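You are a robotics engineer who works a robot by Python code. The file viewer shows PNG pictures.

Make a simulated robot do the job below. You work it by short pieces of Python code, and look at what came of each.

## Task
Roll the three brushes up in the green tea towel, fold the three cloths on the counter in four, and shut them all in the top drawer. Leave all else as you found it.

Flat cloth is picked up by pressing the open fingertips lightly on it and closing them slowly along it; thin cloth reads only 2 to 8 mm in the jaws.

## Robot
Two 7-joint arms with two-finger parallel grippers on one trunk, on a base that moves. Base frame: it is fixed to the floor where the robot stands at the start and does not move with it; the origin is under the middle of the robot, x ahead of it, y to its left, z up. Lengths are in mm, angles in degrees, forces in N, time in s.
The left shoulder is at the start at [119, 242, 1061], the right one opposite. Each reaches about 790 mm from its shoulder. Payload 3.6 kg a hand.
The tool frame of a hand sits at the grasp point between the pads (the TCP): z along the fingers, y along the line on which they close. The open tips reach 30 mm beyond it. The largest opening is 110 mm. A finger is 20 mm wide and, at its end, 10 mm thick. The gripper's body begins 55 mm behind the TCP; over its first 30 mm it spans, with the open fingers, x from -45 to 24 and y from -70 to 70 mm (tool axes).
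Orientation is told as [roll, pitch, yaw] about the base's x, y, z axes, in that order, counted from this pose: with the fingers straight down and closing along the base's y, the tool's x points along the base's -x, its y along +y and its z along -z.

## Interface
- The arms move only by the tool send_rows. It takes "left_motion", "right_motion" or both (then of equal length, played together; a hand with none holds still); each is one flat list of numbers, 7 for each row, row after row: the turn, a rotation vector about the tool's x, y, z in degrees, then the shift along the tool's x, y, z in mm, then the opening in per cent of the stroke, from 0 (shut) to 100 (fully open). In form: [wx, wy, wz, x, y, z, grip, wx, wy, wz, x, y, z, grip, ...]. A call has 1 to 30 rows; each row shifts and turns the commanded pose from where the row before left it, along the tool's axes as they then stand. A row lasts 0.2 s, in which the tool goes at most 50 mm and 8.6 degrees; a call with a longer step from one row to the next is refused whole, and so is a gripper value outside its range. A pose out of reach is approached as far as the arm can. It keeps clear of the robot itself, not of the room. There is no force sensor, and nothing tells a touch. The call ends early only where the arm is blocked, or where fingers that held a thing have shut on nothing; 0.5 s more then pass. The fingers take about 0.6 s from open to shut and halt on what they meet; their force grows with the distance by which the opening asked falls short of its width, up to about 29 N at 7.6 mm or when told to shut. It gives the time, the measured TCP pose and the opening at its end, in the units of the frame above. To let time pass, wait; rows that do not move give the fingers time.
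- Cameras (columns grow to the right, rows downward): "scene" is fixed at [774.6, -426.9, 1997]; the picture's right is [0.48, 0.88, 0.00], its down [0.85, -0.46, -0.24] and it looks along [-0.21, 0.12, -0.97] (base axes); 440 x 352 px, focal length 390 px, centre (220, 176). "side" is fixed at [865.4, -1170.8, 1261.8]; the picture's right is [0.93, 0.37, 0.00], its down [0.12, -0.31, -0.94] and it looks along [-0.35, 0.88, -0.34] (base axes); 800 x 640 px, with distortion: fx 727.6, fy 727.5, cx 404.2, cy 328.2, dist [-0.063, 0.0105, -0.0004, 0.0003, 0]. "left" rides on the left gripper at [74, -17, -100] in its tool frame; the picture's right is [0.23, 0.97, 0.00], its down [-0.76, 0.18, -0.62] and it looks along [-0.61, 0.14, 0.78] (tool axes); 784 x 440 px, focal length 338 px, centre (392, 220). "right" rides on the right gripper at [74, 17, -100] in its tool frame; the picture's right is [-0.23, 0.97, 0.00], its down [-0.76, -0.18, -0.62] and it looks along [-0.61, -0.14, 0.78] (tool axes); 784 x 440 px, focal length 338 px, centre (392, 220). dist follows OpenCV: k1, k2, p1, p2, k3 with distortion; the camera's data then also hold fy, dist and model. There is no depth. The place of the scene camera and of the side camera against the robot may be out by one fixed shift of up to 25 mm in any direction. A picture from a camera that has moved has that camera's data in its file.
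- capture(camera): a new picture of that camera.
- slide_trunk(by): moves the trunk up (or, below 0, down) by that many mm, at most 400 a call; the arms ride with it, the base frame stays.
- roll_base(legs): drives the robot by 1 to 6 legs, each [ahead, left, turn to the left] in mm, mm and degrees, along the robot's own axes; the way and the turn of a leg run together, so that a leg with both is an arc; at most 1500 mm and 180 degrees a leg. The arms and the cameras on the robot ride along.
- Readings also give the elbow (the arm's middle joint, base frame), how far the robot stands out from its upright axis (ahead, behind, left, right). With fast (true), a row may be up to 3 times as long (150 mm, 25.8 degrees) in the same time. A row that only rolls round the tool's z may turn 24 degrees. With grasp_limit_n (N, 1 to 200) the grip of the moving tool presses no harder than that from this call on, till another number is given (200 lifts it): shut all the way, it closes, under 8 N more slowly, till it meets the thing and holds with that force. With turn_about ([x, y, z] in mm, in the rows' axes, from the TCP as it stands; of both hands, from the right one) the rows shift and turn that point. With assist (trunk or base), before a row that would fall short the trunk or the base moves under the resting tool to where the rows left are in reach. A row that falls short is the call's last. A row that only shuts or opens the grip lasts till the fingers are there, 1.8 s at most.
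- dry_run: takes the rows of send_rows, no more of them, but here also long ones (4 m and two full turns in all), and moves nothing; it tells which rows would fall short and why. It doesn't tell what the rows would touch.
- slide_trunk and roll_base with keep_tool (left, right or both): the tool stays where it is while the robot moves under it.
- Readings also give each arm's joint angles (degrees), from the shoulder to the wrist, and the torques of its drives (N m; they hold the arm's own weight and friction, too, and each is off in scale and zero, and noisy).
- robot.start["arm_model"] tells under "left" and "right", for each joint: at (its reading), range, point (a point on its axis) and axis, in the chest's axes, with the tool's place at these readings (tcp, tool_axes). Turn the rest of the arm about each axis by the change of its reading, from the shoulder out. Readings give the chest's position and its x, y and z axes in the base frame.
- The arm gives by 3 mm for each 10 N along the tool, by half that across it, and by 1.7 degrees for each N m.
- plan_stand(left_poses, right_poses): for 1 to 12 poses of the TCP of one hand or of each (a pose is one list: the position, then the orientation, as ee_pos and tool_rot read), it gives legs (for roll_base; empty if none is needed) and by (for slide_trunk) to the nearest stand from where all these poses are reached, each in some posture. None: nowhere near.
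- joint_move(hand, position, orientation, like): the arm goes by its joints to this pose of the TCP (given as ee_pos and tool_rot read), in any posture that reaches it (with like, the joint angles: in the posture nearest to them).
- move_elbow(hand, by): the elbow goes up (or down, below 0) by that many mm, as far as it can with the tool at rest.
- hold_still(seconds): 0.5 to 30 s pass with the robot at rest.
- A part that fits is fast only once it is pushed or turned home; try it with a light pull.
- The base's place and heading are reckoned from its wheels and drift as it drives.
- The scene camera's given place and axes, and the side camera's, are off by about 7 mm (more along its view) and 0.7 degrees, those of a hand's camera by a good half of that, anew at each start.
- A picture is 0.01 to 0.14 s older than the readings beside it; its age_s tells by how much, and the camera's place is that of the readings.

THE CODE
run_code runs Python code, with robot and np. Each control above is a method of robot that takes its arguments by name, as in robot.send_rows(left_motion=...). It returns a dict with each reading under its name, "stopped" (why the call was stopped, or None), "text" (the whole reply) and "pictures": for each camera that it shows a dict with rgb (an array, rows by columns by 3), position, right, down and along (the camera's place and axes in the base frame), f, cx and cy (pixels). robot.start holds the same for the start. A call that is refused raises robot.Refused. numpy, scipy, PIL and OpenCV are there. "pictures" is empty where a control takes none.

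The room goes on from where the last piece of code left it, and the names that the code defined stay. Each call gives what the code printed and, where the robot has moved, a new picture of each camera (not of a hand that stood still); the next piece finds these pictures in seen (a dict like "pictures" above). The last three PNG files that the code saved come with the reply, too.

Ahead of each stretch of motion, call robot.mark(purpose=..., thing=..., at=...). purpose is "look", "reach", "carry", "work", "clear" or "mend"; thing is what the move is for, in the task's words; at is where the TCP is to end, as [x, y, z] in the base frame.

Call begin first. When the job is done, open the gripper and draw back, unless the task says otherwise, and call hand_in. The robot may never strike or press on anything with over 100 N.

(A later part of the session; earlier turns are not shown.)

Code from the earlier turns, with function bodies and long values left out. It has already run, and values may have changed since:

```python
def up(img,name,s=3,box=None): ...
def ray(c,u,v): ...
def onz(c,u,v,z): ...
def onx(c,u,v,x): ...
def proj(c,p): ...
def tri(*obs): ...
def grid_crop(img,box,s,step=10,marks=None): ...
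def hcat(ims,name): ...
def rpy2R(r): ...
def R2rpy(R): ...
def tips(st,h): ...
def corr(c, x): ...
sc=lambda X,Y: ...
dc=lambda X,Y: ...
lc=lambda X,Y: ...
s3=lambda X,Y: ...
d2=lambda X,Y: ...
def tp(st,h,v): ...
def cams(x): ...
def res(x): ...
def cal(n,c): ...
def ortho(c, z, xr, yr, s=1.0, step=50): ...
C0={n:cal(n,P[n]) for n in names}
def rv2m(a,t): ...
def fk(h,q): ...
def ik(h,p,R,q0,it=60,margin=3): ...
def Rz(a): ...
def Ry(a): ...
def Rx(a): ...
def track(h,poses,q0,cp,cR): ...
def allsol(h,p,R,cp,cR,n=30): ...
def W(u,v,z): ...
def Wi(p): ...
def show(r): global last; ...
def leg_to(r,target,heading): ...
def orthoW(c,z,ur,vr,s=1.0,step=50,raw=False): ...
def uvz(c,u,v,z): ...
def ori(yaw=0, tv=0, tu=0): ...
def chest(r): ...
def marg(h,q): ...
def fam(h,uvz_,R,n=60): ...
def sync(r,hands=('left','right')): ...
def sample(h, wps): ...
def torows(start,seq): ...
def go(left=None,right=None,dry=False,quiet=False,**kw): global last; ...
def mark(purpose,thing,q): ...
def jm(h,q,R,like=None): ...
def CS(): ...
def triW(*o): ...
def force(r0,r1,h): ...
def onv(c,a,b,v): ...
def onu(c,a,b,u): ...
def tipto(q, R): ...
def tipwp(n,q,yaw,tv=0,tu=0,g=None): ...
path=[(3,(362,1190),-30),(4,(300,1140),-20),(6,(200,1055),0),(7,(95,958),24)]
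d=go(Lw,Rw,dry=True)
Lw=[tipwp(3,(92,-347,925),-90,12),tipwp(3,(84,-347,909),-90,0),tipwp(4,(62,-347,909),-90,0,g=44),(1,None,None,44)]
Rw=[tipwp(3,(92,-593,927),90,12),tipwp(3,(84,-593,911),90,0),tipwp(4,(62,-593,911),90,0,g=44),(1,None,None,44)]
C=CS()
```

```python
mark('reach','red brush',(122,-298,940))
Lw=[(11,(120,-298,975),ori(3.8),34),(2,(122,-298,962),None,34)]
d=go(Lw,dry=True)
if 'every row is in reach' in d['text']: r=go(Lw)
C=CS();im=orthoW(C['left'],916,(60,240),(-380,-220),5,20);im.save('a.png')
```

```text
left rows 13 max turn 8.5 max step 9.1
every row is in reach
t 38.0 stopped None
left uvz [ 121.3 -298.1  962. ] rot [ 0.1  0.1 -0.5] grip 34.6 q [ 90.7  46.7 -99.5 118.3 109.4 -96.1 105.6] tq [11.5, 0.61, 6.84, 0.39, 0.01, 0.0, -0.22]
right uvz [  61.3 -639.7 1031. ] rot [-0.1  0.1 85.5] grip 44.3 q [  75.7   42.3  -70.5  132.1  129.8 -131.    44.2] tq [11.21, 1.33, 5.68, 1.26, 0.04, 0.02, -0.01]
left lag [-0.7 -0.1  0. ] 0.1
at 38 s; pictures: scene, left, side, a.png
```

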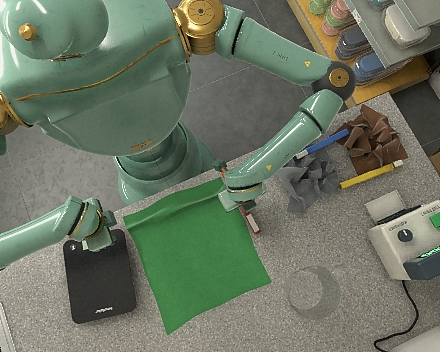

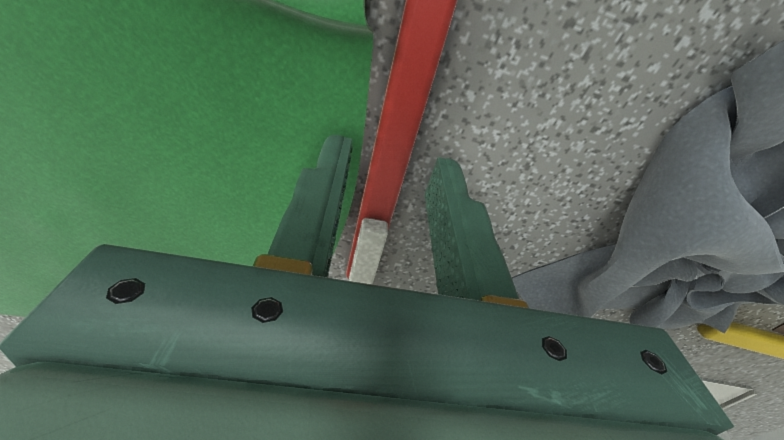

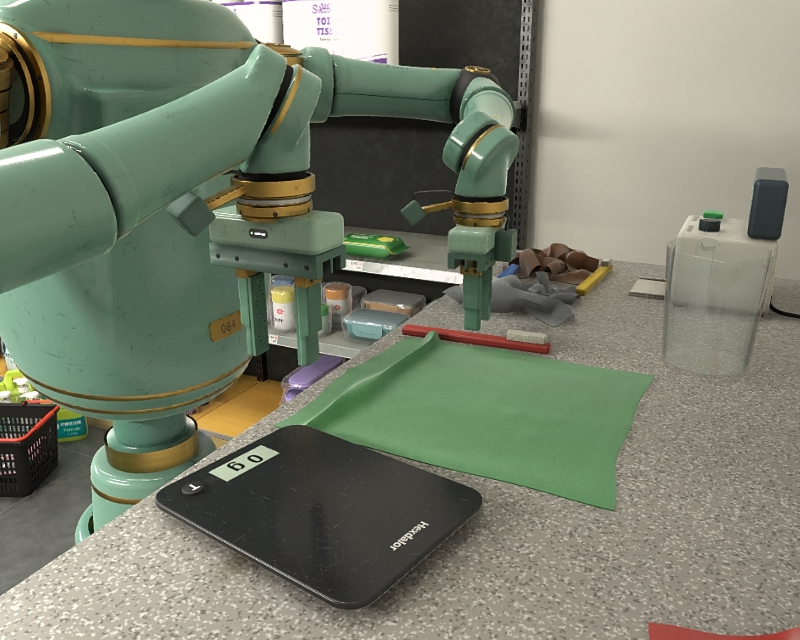

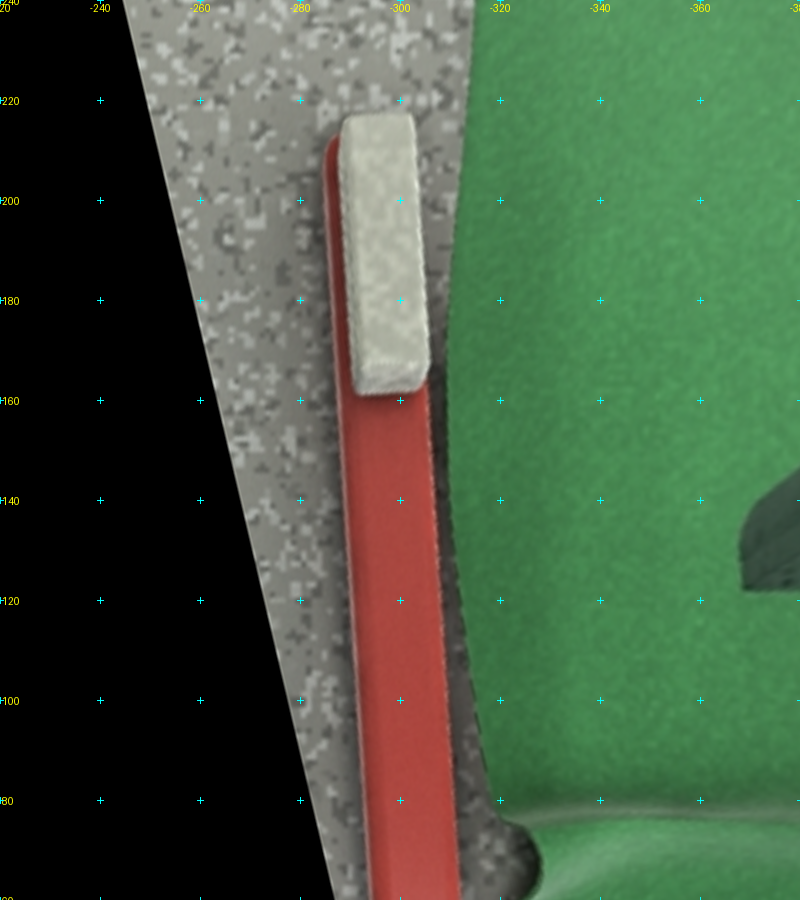

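```python
r=go([(4,(117,-299,940),None,28),(3,None,None,8),(1,None,None,8)],quiet=True)
print(r['left_grip_width'])
mark('carry','red brush',(115,-463,942))
r=go([(4,(117,-303,985),None,8)])
```

```text
left lag [-0.6 -0.2  0.1] 0.2
17.0
t 42.0 stopped None
left uvz [ 116.6 -303.3  984.5] rot [ 0.  -0.2 -0.5] grip 17.0 q [ 94.   46.7 -99.1 120.4 112.9 -97.8 108. ] tq [11.83, -0.2, 6.7, -0.25, 0.1, -0.08, -0.13]
right uvz [  61.2 -639.7 1031. ] rot [-0.1  0.1 85.5] grip 44.3 q [  75.6   42.3  -70.5  132.1  129.8 -131.    44.2] tq [10.79, 1.08, 5.74, 1.14, 0.03, 0.01, 0.04]
left lag [-0.4 -0.3 -0.5] 0.2
at 42 s; pictures: scene, left, side
```

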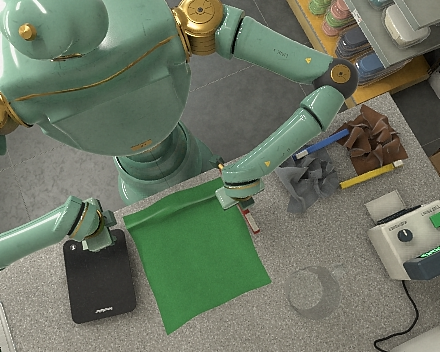

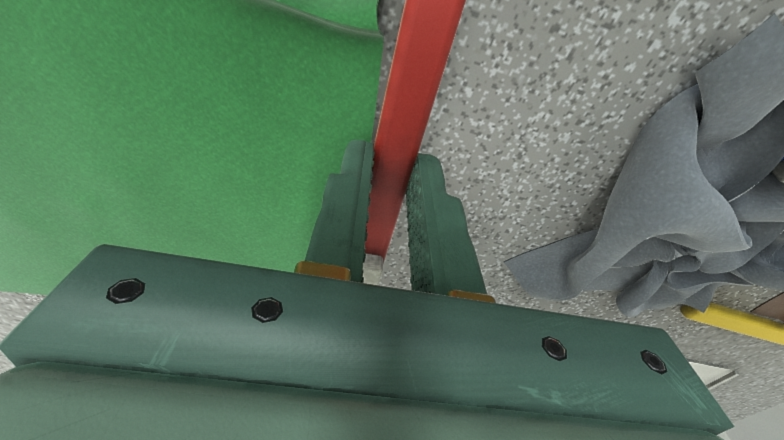

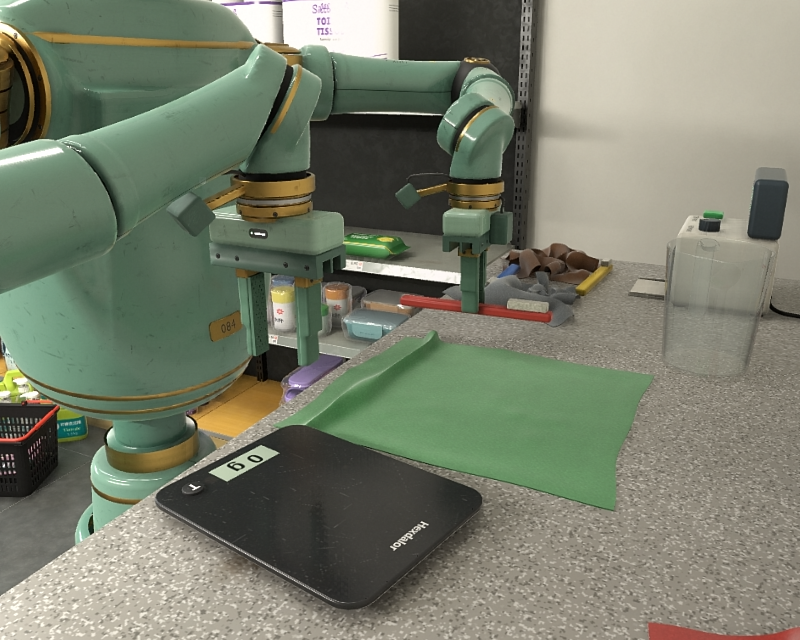

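```python
r=go([(12,(115,-462,975),ori(-90),8),(4,(115,-462,942.5),None,8),(2,None,None,28),(1,None,None,28)],quiet=True)
mark('reach','blue brush',(65,-1,942))
Lw=[(4,(115,-450,1000),None,32),(13,(68,-20,1020),ori(-87.5),34),(4,(65,-1,975),None,34)]
d=go(Lw,dry=True)
if 'every row is in reach' in d['text']: r=go(Lw)
C=CS();hcat([orthoW(C['left'],919,(0,240),(-160,80),4,20),orthoW(C['scene'],912,(0,240),(-640,-290),2,50)],'a.png')
```

```text
left lag [ 0.5 -0.1 -0.3] 0.2
left rows 21 max turn 0.2 max step 42.8
every row is in reach
t 51.3 stopped None
left uvz [ 64.9  -1.  974.1] rot [ -0.1   0.1 -91.8] grip 34.0 q [ 73.8  92.4 -81.4 112.1 112.9 -92.  -40. ] tq [5.57, 5.05, 6.89, -0.16, -0.02, -0.02, -0.1]
right uvz [  61.2 -639.6 1031.1] rot [-0.1  0.1 85.5] grip 44.3 q [  75.7   42.3  -70.5  132.1  129.9 -131.    44.2] tq [10.95, 1.25, 5.61, 0.91, 0.02, 0.03, -0.01]
left lag [-0.1  0.  -0.9] 0.1
at 51 s; pictures: scene, left, side, a.png
```

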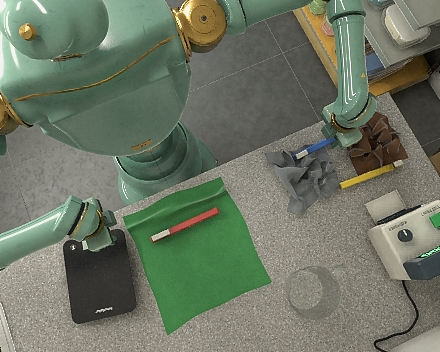

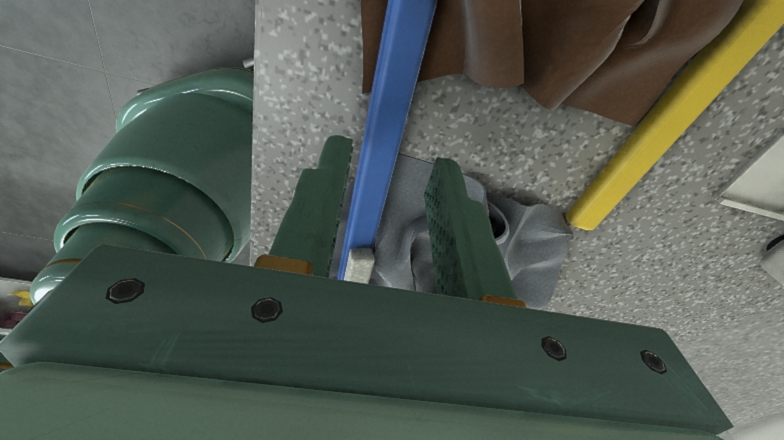

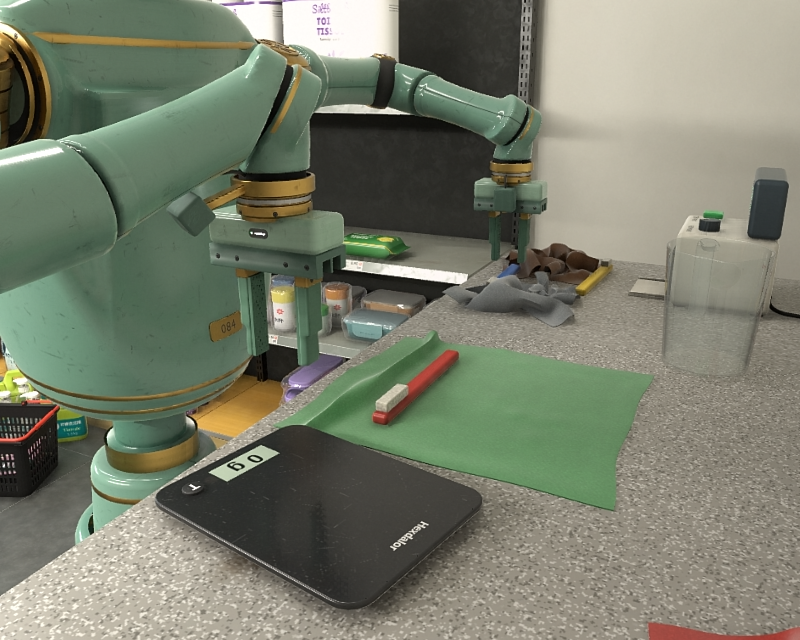

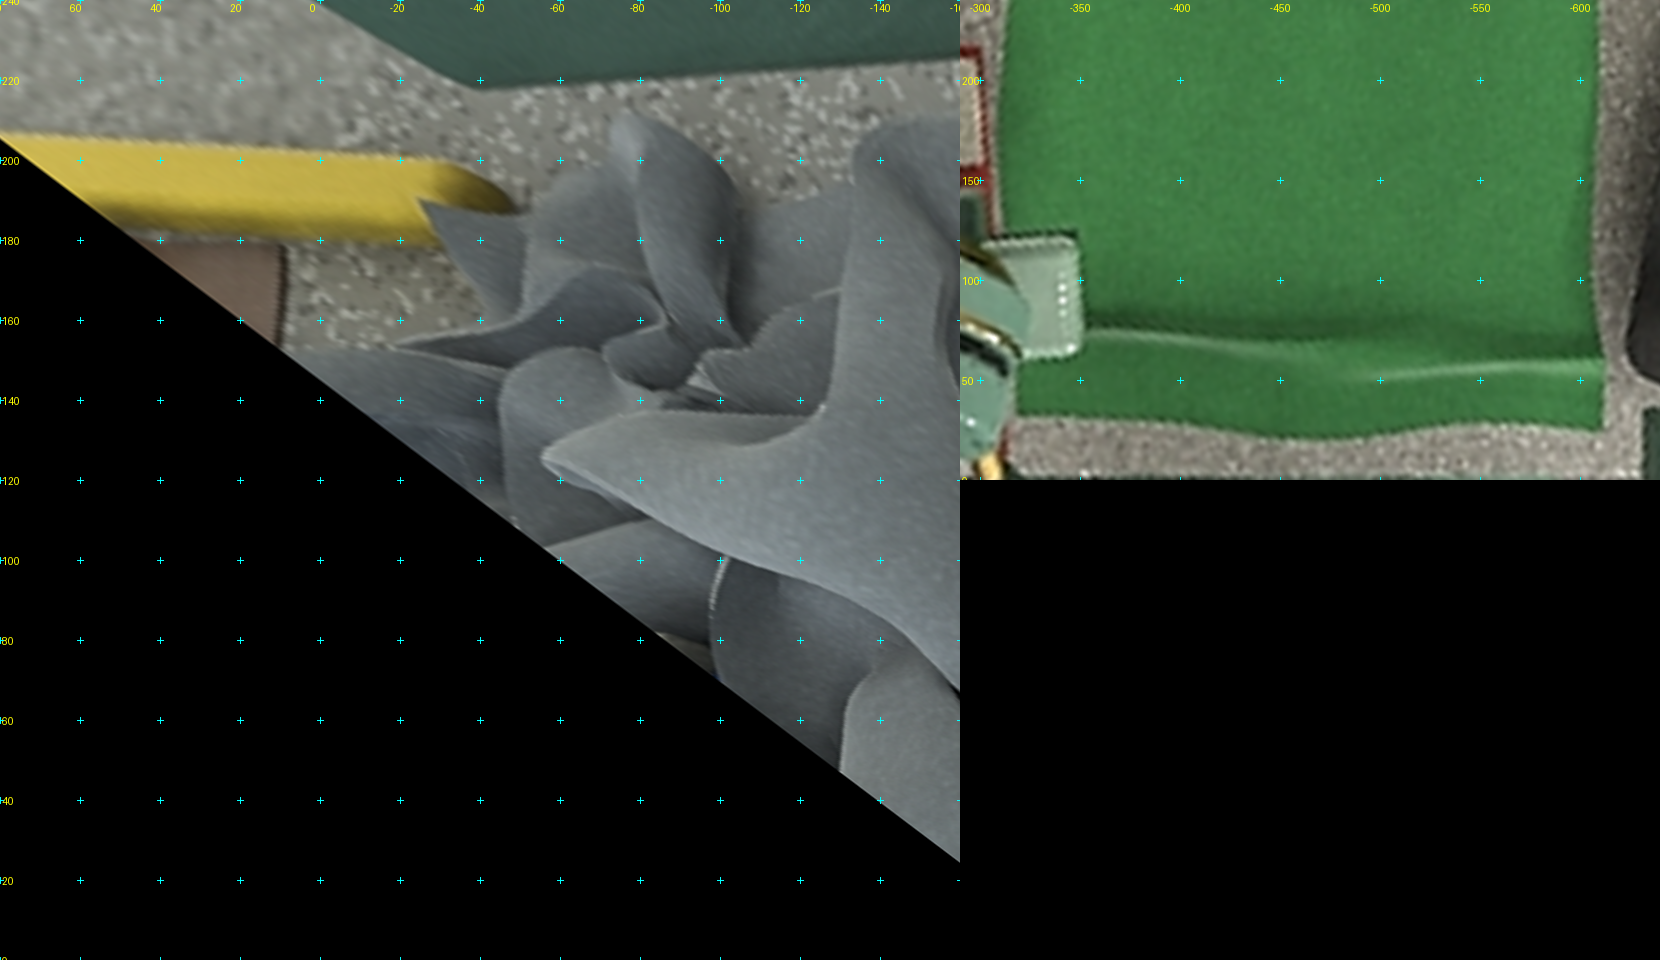

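```python
print(list(r['pictures']))
C=CS();hcat([orthoW(C['left'],919,(0,240),(-130,80),4,20),orthoW(C['scene'],914,(0,240),(-640,-290),2.5,50)],'a.png')
print('yellow end',triW((C['left'],580,222),(C0['left'],*lc(787,812)),(C['side'],*dc(952,295))))
print('blue head',triW((C['left'],362,256),(C0['left'],*lc(747,590))))
def cap(*ns): return {n:cal(n,robot.capture(camera=n)['pictures'][n]) for n in ns}
```

```text
[]
yellow end (array([194. , -25.3, 914.8]), [5.2, 2.5, 2.9])
blue head (array([ 67.3, -68.4, 933.7]), [1.7, 1.7])
at 51 s; pictures: a.png
```

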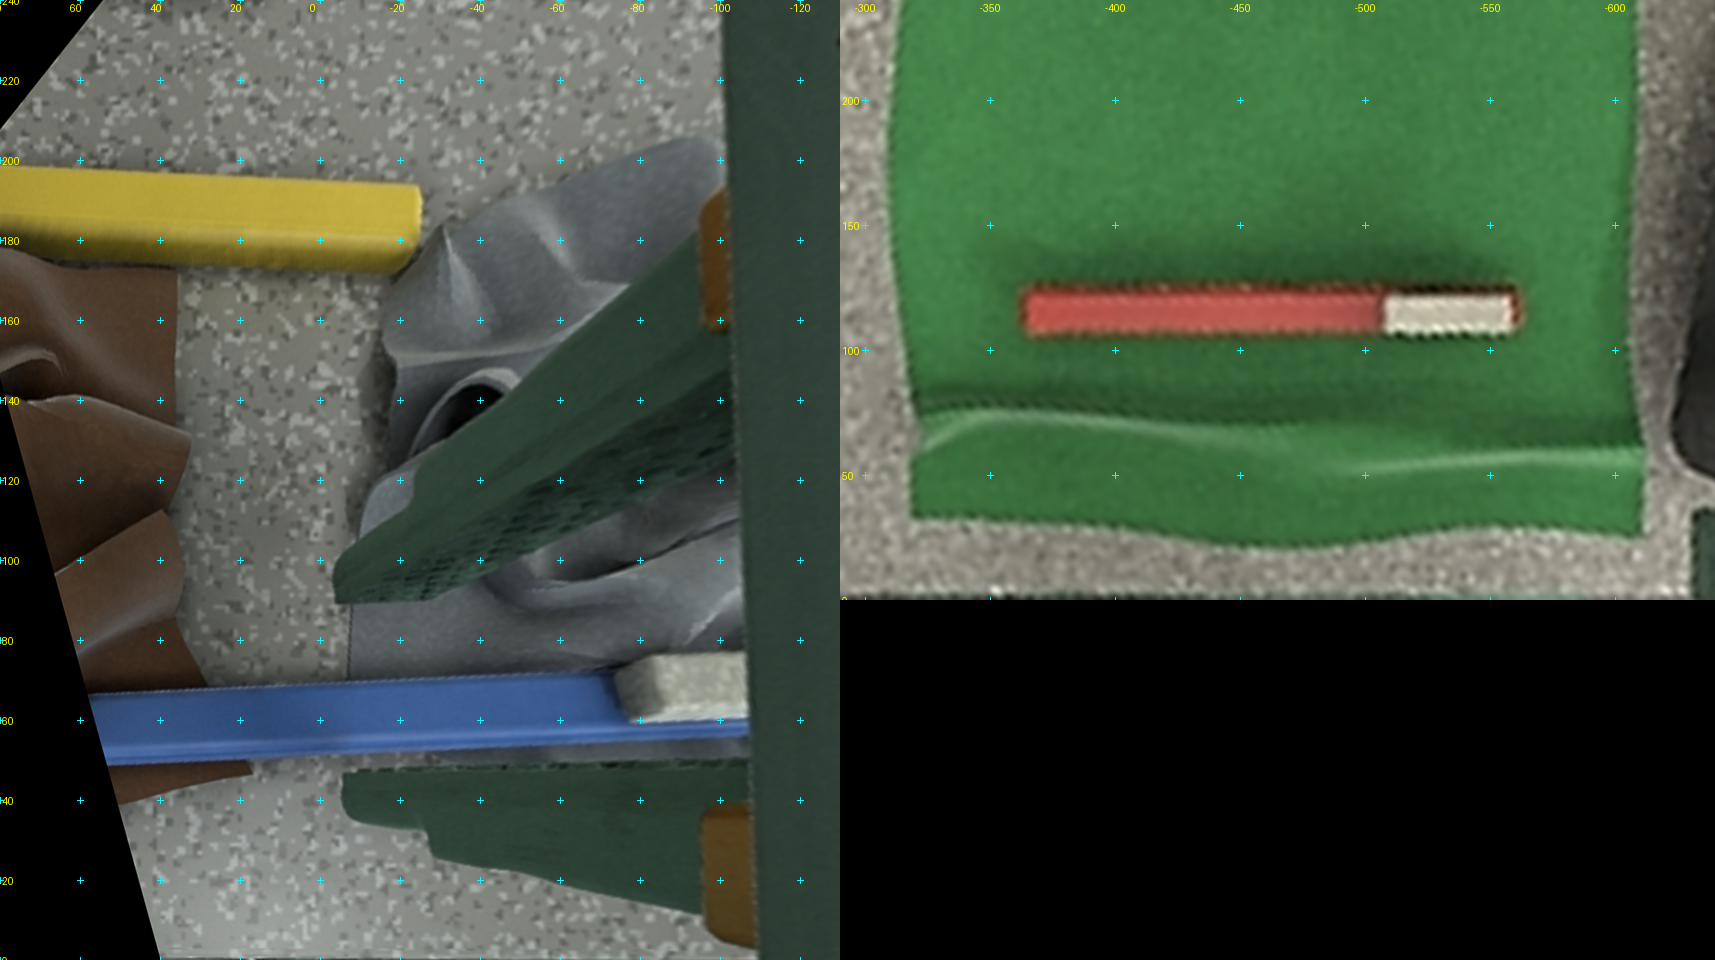

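```python
r=go([(4,(61.5,0,942),None,28),(3,None,None,8),(1,None,None,8)],quiet=True);print(r['left_grip_width'])
mark('carry','blue brush',(140,-448,946))
r=go([(5,(62,0,1005),None,8)])
```

```text
left lag [-0.2  0.6 -0.8] 0.1
18.9
t 55.2 stopped None
left uvz [  62.4    0.7 1004.7] rot [  0.   -0.2 -91.8] grip 18.9 q [ 74.2  94.2 -76.6 113.4 118.1 -97.9 -38.2] tq [5.06, 5.0, 7.04, -0.76, 0.01, -0.03, -0.1]
right uvz [  61.2 -639.6 1031. ] rot [-0.1  0.1 85.5] grip 44.3 q [  75.7   42.3  -70.5  132.1  129.9 -131.1   44.2] tq [11.25, 1.27, 5.7, 1.21, 0.06, -0.01, 0.02]
left lag [ 0.4  0.7 -0.3] 0.2
at 55 s; pictures: scene, left, side
```

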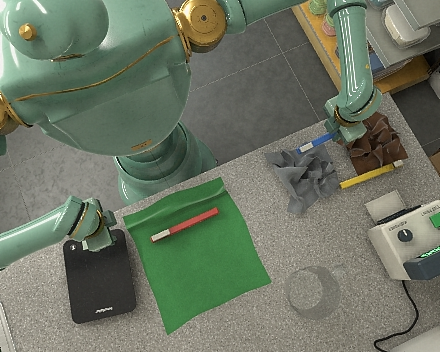

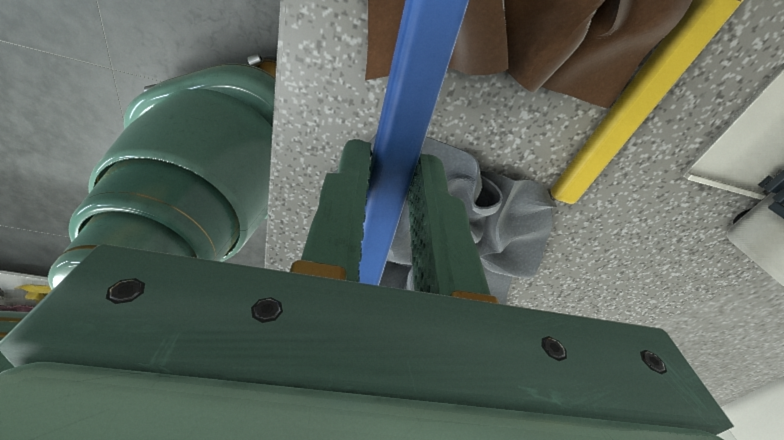

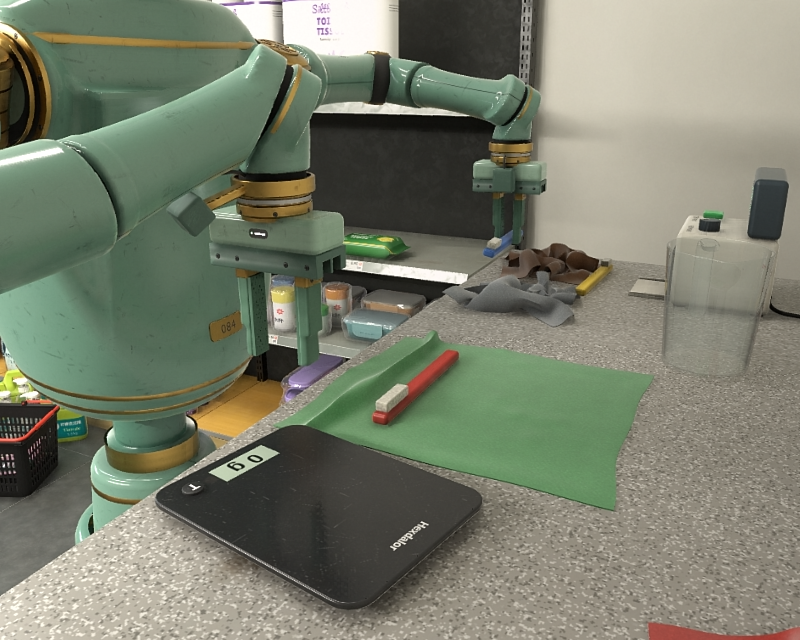

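```python
r=go([tipwp(13,(135,-440,965),-90,12,g=8),tipwp(5,(134.5,-447,917.5),-90,12,g=8),(2,None,None,30),(1,None,None,30)],quiet=True)
mark('reach','yellow brush',(195,25,940))
Lw=[(4,(142,-435,1000),ori(-90,8),32),(13,(192,10,1025),ori(-93.4),34),(4,(195,25,975),None,34)]
d=go(Lw,dry=True)
if 'every row is in reach' in d['text']: r=go(Lw)
C=cap('left','scene');hcat([orthoW(C['left'],916,(120,280),(-80,100),4,20),orthoW(C['scene'],914,(0,240),(-640,-290),2.5,50)],'a.png')
```

```text
left lag [-0.2  0.1 -0.5] 0.1
left rows 21 max turn 1.0 max step 44.6
every row is in reach
t 64.6 stopped None
left uvz [194.8  25.3 974. ] rot [ -0.1  -0.1 -97.4] grip 34.8 q [  72.7   68.9  -70.4   78.1  115.1 -104.   -52.5] tq [11.18, 5.95, 6.8, 0.21, -0.03, 0.01, -0.1]
right uvz [  61.2 -639.6 1031. ] rot [-0.1  0.1 85.5] grip 44.3 q [  75.5   42.3  -70.5  132.   129.7 -131.    44.1] tq [10.92, 1.12, 5.66, 1.13, 0.04, 0.0, 0.03]
left lag [-0.2  0.3 -1. ] 0.3
at 65 s; pictures: scene, left, side, a.png
```

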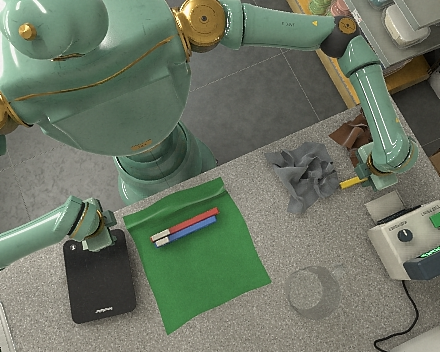

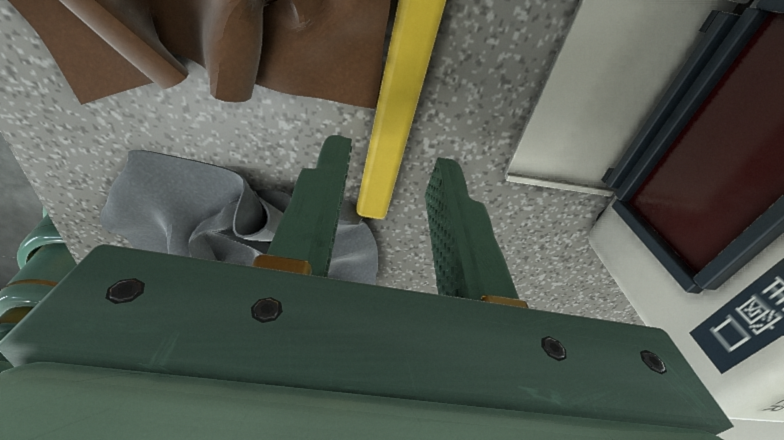

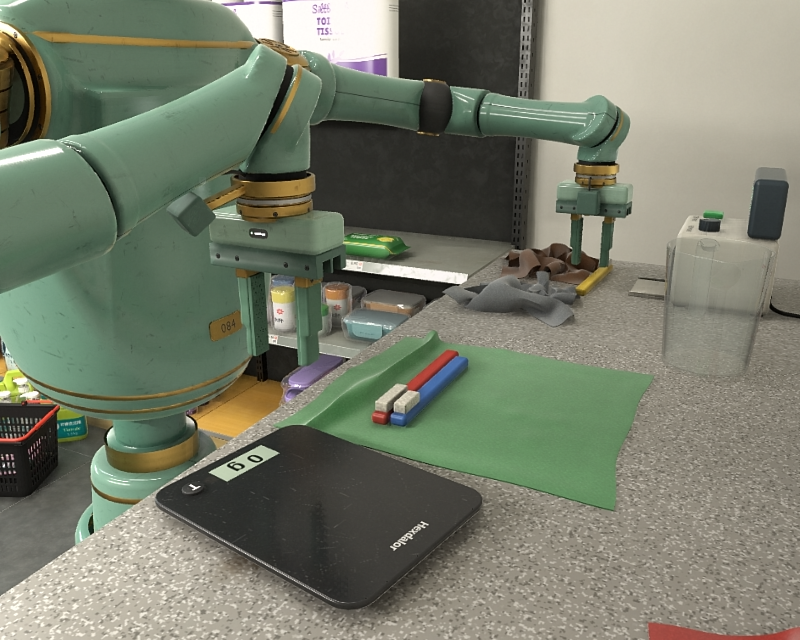

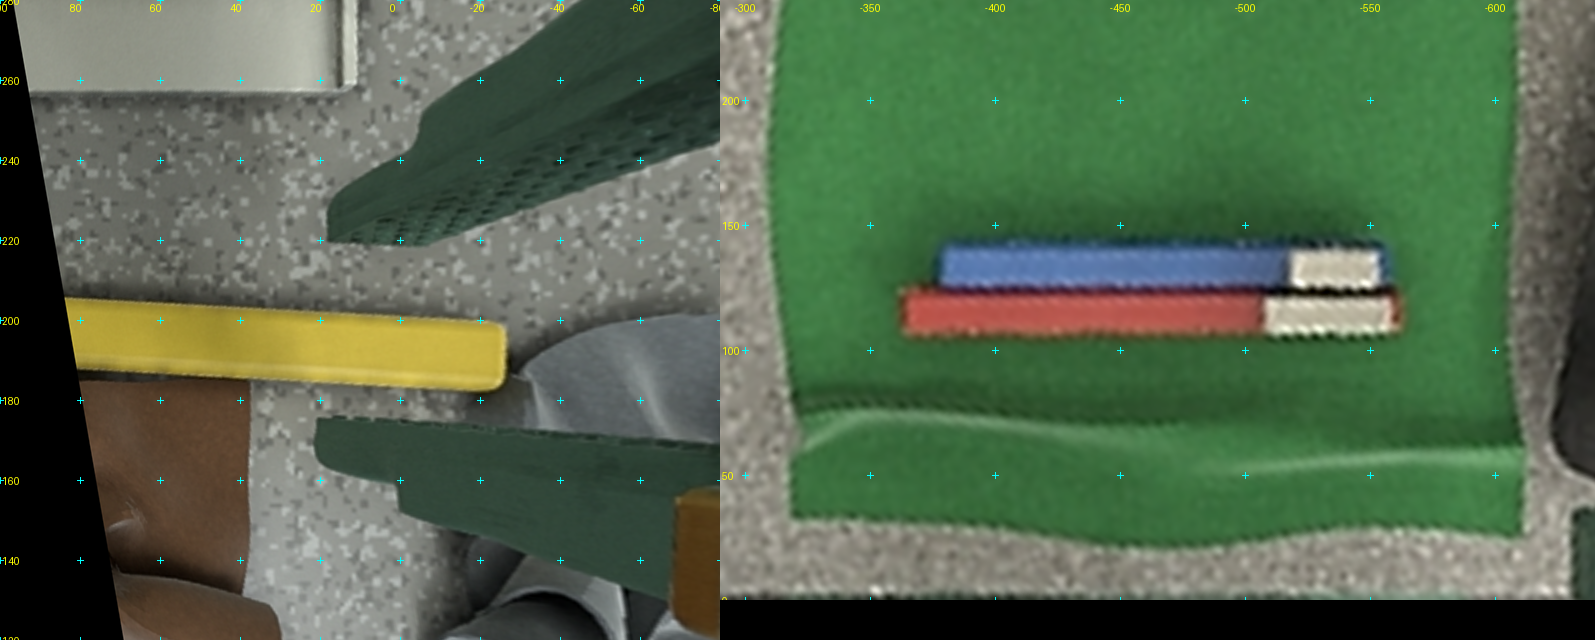

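```python
r=go([(4,(194,25,939.5),None,28),(3,None,None,8),(1,None,None,8)],quiet=True);print(r['left_grip_width'])
mark('carry','yellow brush',(160,-500,946))
if r['left_grip_width']>14:
    r=go([(2,(199,25,955),None,8),(4,(203,18,1015),None,8),tipwp(14,(155,-490,965),-90,12,g=8),tipwp(4,(153.5,-499,930),-90,12,g=8)])
C=cap('left','scene');hcat([orthoW(C['scene'],920,(0,240),(-640,-290),2.5,50)],'a.png')
```

```text
left lag [-0.7 -0.   0.3] 0.4
17.0
t 72.3 stopped None
left uvz [ 159.  -499.5  959. ] rot [-11.8   0.  -94.3] grip 17.0 q [  83.7    7.1  -89.2   79.   124.9 -110.3   17.6] tq [15.05, -1.08, 7.06, 1.18, 0.15, 0.06, -0.08]
right uvz [  60.9 -639.7 1031.4] rot [-0.1  0.1 85.5] grip 44.3 q [  75.7   42.3  -70.6  132.1  129.8 -131.    44.3] tq [11.01, 1.0, 5.6, 1.38, 0.04, 0.01, -0.03]
left lag [-0.7 -0.5 -0.3] 0.2
at 72 s; pictures: scene, left, side, a.png
```

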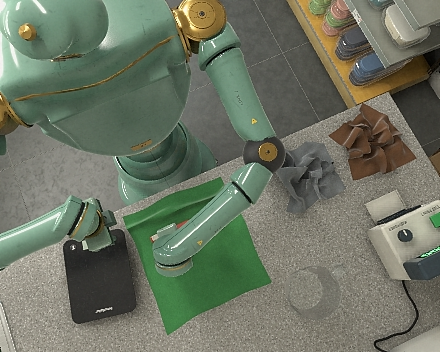

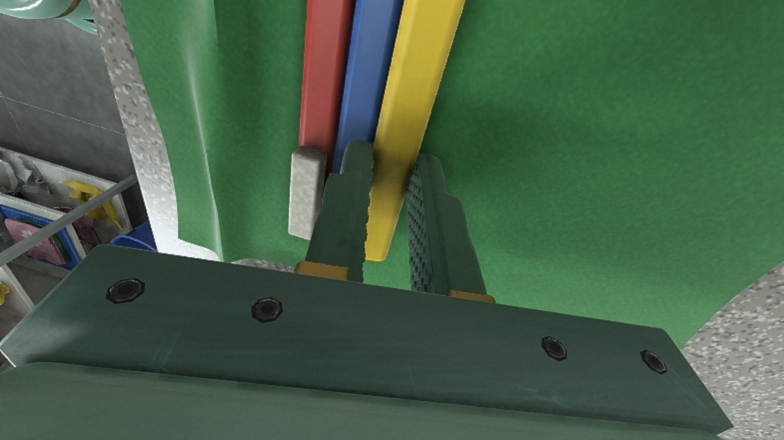

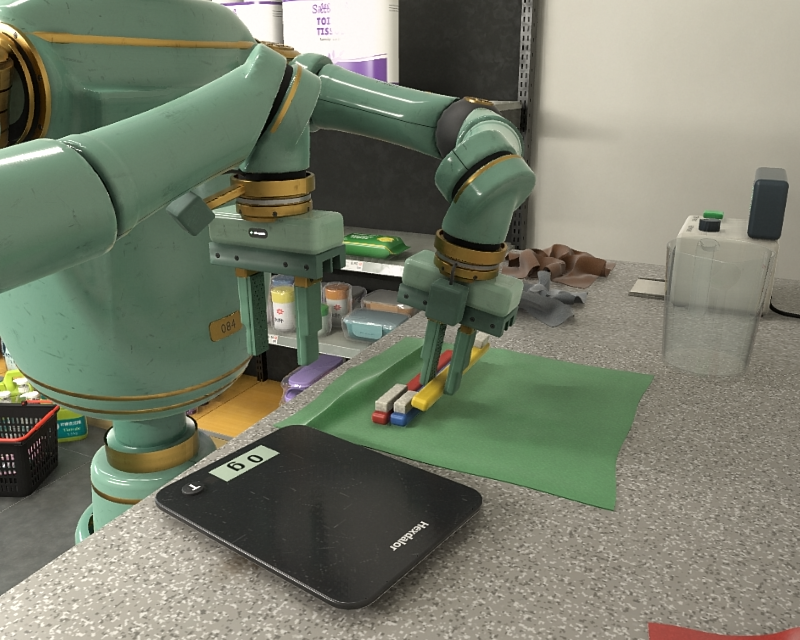

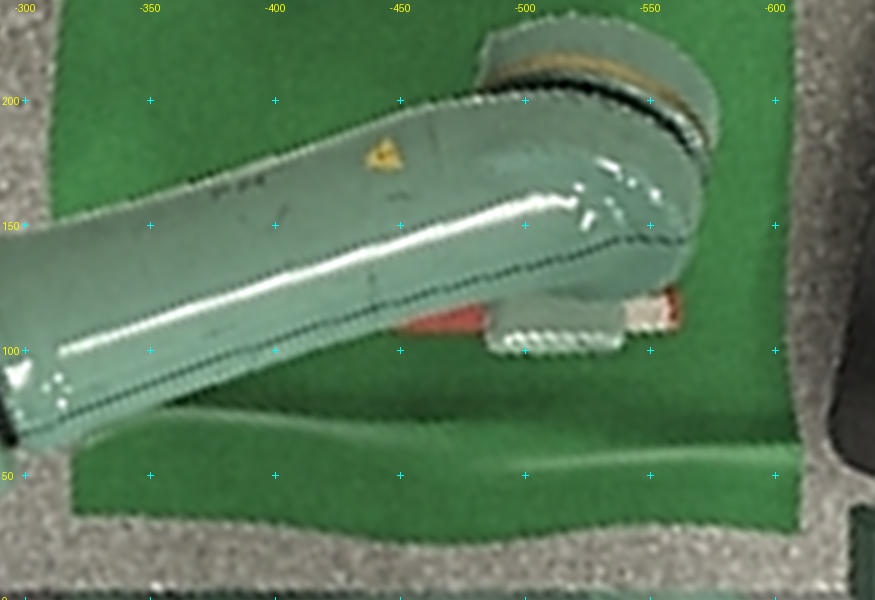

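```python
r=go([tipwp(3,(153.5,-499,917.5),-90,12,g=8),(2,None,None,30),(1,None,None,30)],quiet=True)
mark('reach','green tea towel',(45,-341,940))
Lw=[(4,(160,-485,995),ori(-90,8),30),tipwp(9,(54,-341,940),-90,-14,g=28)]
Rw=[(4,None,None,40),tipwp(9,(49,-588,942),90,-14,g=28)]
d=go(Lw,Rw,dry=True)
if 'every row is in reach' in d['text']: r=go(Lw,Rw)
C=cap('left','right','scene');hcat([orthoW(C['left'],907,(-10,200),(-440,-290),4,20),orthoW(C['right'],911,(-10,200),(-640,-490),4,20)],'a.png')
```

```text
left lag [-0.  -0.3 -0.3] 0.1
left rows 13 max turn 2.4 max step 27.0
right rows 13 max turn 1.6 max step 12.1
every row is in reach
t 76.7 stopped None
left uvz [  46.2 -340.6  968.7] rot [ 14.1   0.  -94.4] grip 27.0 q [  83.5   43.2  -97.   141.2   93.  -109.    44.2] tq [10.07, 0.7, 4.93, 1.23, -0.18, -0.23, -0.09]
right uvz [  40.5 -587.3  972.1] rot [-14.1   0.1  85.7] grip 29.4 q [  66.5   32.1  -80.2  138.1  103.9 -134.8   57.7] tq [9.83, 0.92, 5.23, 3.18, -0.19, -0.15, -0.08]
left lag [-0.5  0.4 -0.4] 0.2
right lag [-1.2  0.7  1. ] 0.1
at 77 s; pictures: scene, right, left, side, a.png
```

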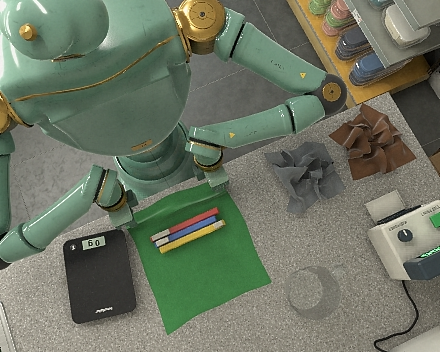

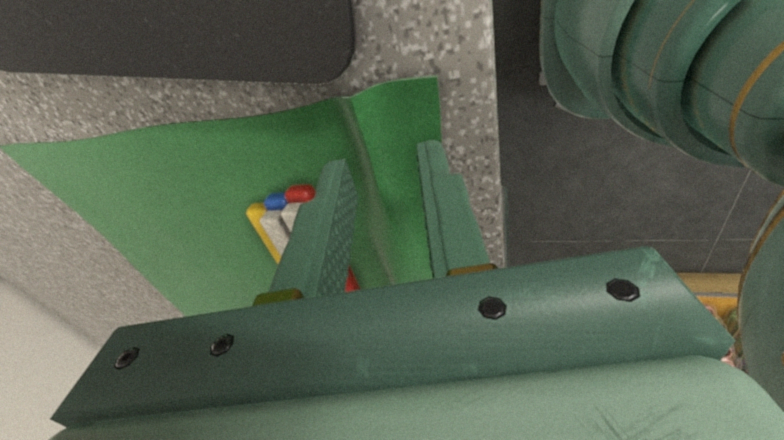

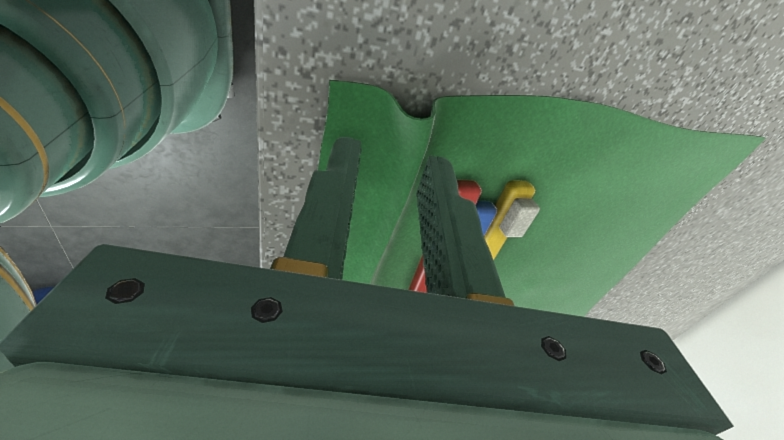

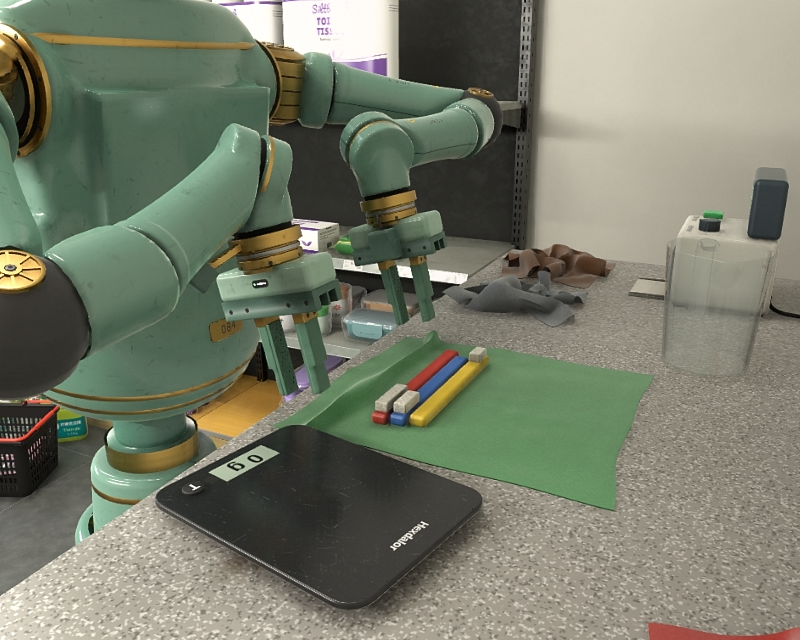

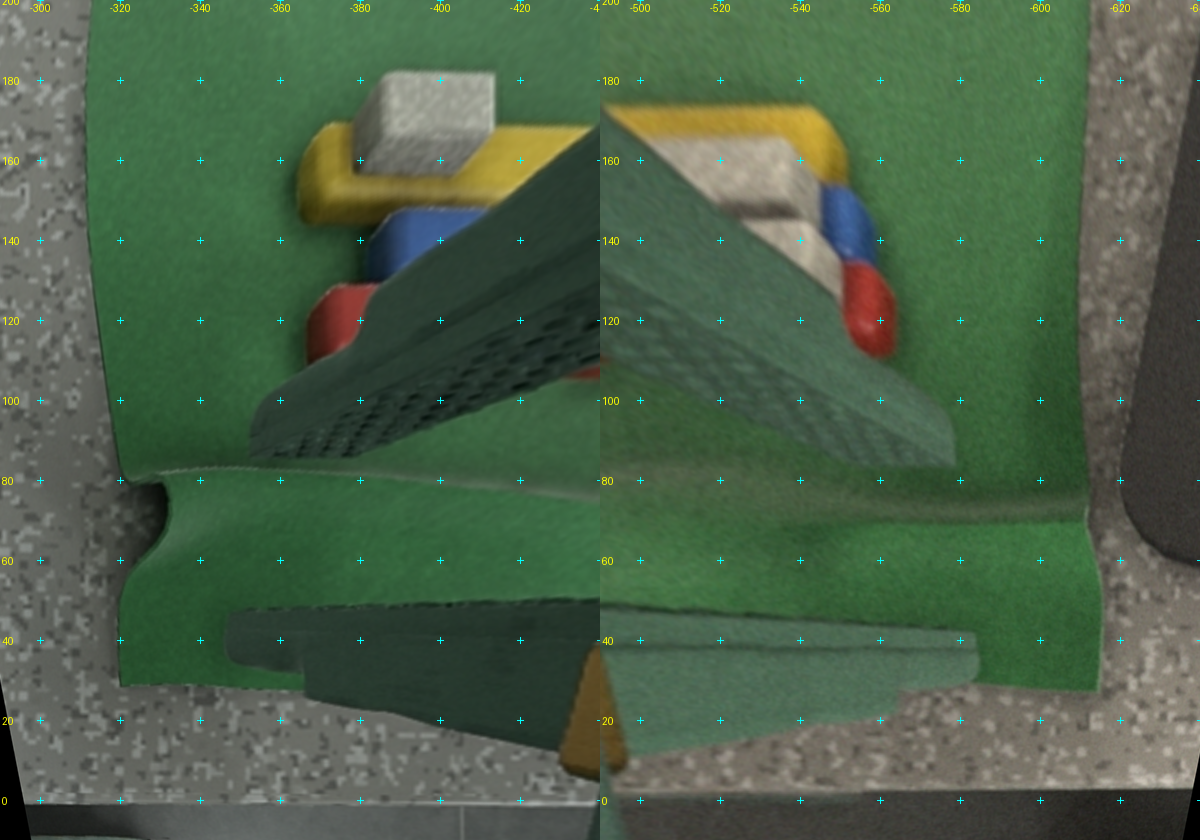

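```python
Lw=[tipwp(4,(53.5,-340,911),-90,-14,g=28),tipwp(3,(39,-340,909),-90,-9,g=28),tipwp(3,(37,-340,905),-90,0,g=28)]
Rw=[tipwp(4,(54,-592,914.5),90,-14,g=28),tipwp(3,(45,-592,912),90,-9,g=28),tipwp(3,(43,-592,908),90,0,g=28)]
r=go(Lw,Rw)
```

```text
t 79.2 stopped None
left uvz [  37.3 -340.1  938. ] rot [  0.    0.1 -94.4] grip 26.7 q [  80.2   42.8  -96.6  132.2  101.7 -102.9   32.8] tq [6.75, 1.76, 3.0, 1.09, 0.14, 0.07, -0.17]
right uvz [  42.2 -591.5  941.4] rot [-0.2 -0.2 85.7] grip 28.4 q [  61.    33.1  -75.4  128.3  109.1 -128.6   44.4] tq [8.56, 0.88, 3.69, 3.29, 0.08, 0.1, 0.03]
left lag [ 0.3 -0.1  3. ] 0.2
right lag [-0.8  0.5  3.4] 0.3
at 79 s; pictures: scene, right, left, side
```

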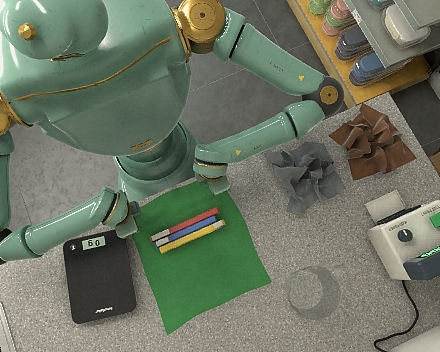

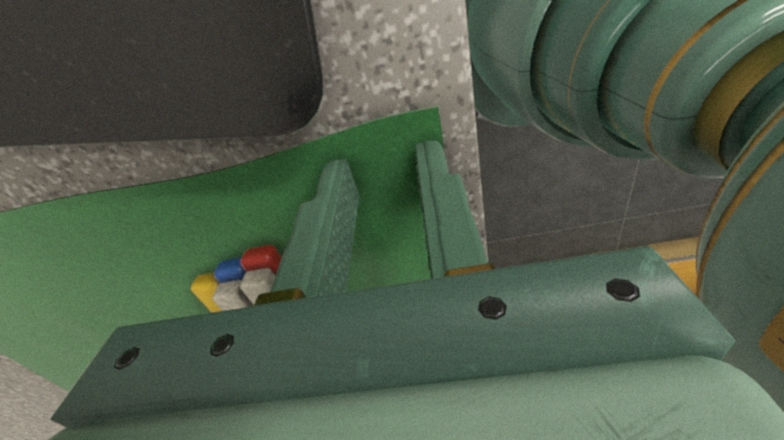

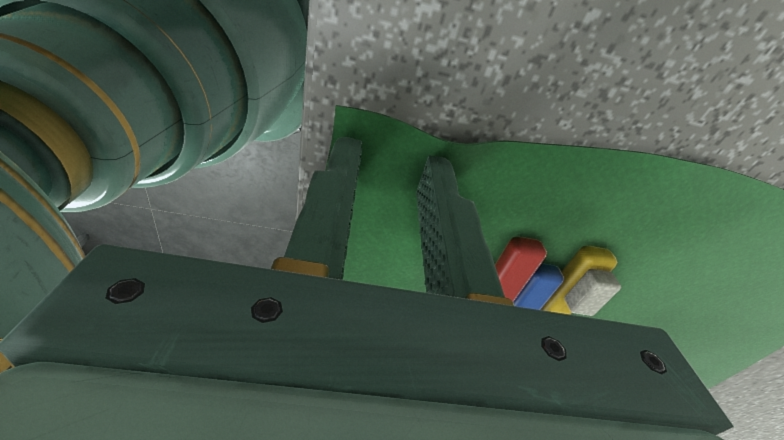

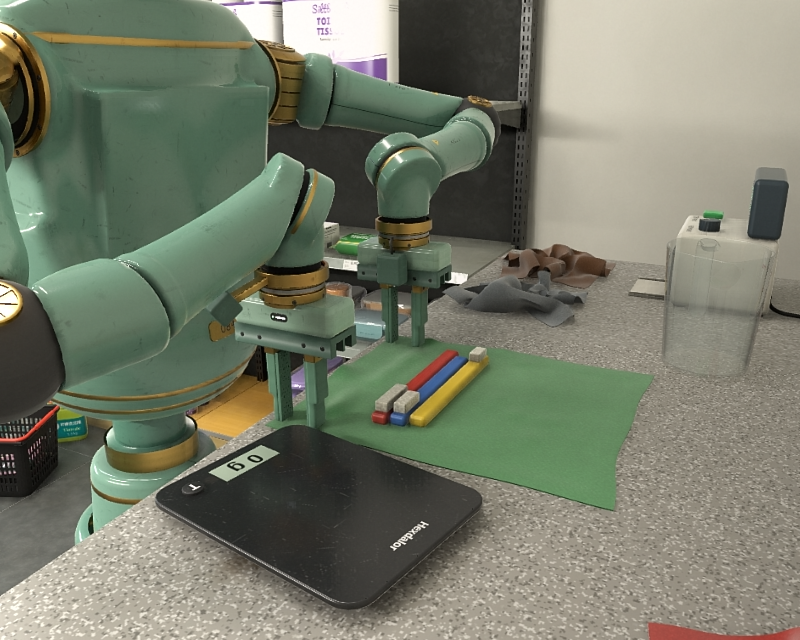

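```python
mark('work','green tea towel',(172,-340,950))
r=go([tipwp(5,(46,-340,905.5),-90,0,g=0),(2,None,None,0)],[tipwp(5,(52,-592,909),90,0,g=0),(2,None,None,0)],quiet=True)
print(r['left_grip_width'],r['right_grip_width'])
Lw=[tipwp(3,(60,-340,938),-90,3,g=0),tipwp(4,(103,-340,962),-90,15),tipwp(4,(143,-340,950),-90,28),tipwp(3,(160,-340,926),-90,35)]
Rw=[tipwp(3,(66,-592,941),90,3,g=0),tipwp(4,(107,-592,965),90,15),tipwp(4,(143,-592,957),90,28),tipwp(3,(158,-592,936),90,35)]
d=go(Lw,Rw,dry=True)
if min(r['left_grip_width'],r['right_grip_width'])>1 and 'every row is in reach' in d['text']: r=go(Lw,Rw)
```

```text
left lag [-1.5 -0.3  2.1] 0.3
right lag [-1.7  0.5  2.5] 0.3
0.0 0.0
left rows 14 max turn 3.2 max step 14.6
right rows 14 max turn 3.3 max step 14.0
every row is in reach
at 81 s; pictures: scene, right, left, side
```

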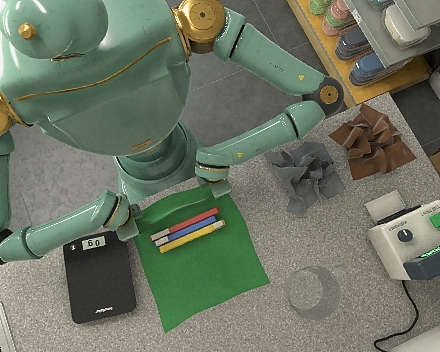

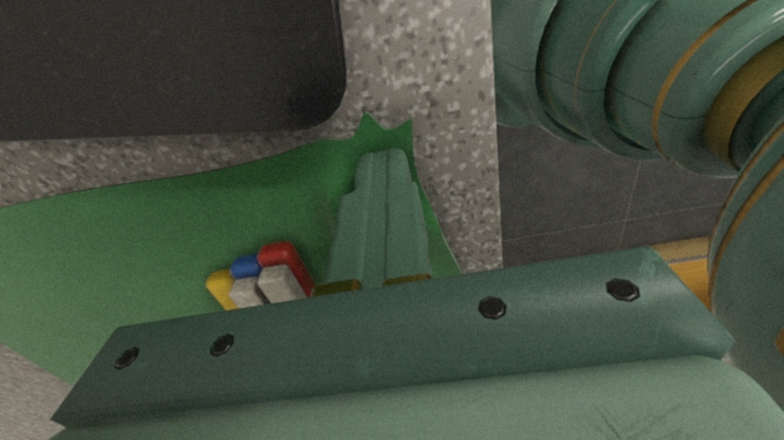

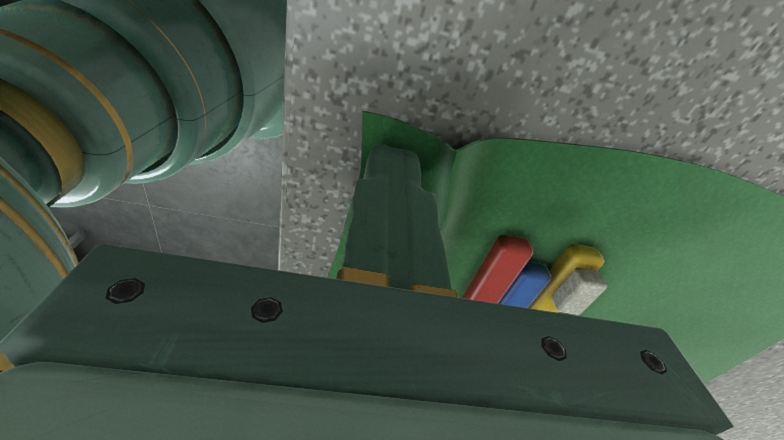

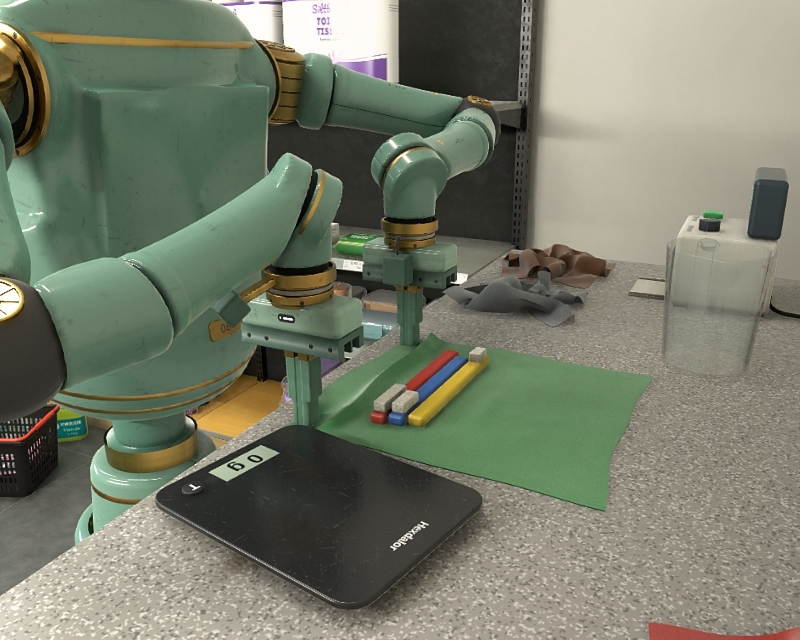

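```python
C=CS();hcat([orthoW(C['left'],908,(-10,200),(-440,-290),4,20),orthoW(C['right'],911,(-10,200),(-640,-490),4,20)],'a.png')
hcat([grid_crop(seen['right']['rgb'],(290,90,470,230),4),grid_crop(seen['left']['rgb'],(330,90,510,230),4)],'b.png')
hcat([grid_crop(seen['side']['rgb'],(270,310,520,450),4),orthoW(C['scene'],910,(-10,200),(-640,-290),2)],'c.png')
```

```text
at 81 s; pictures: a.png, b.png, c.png
```

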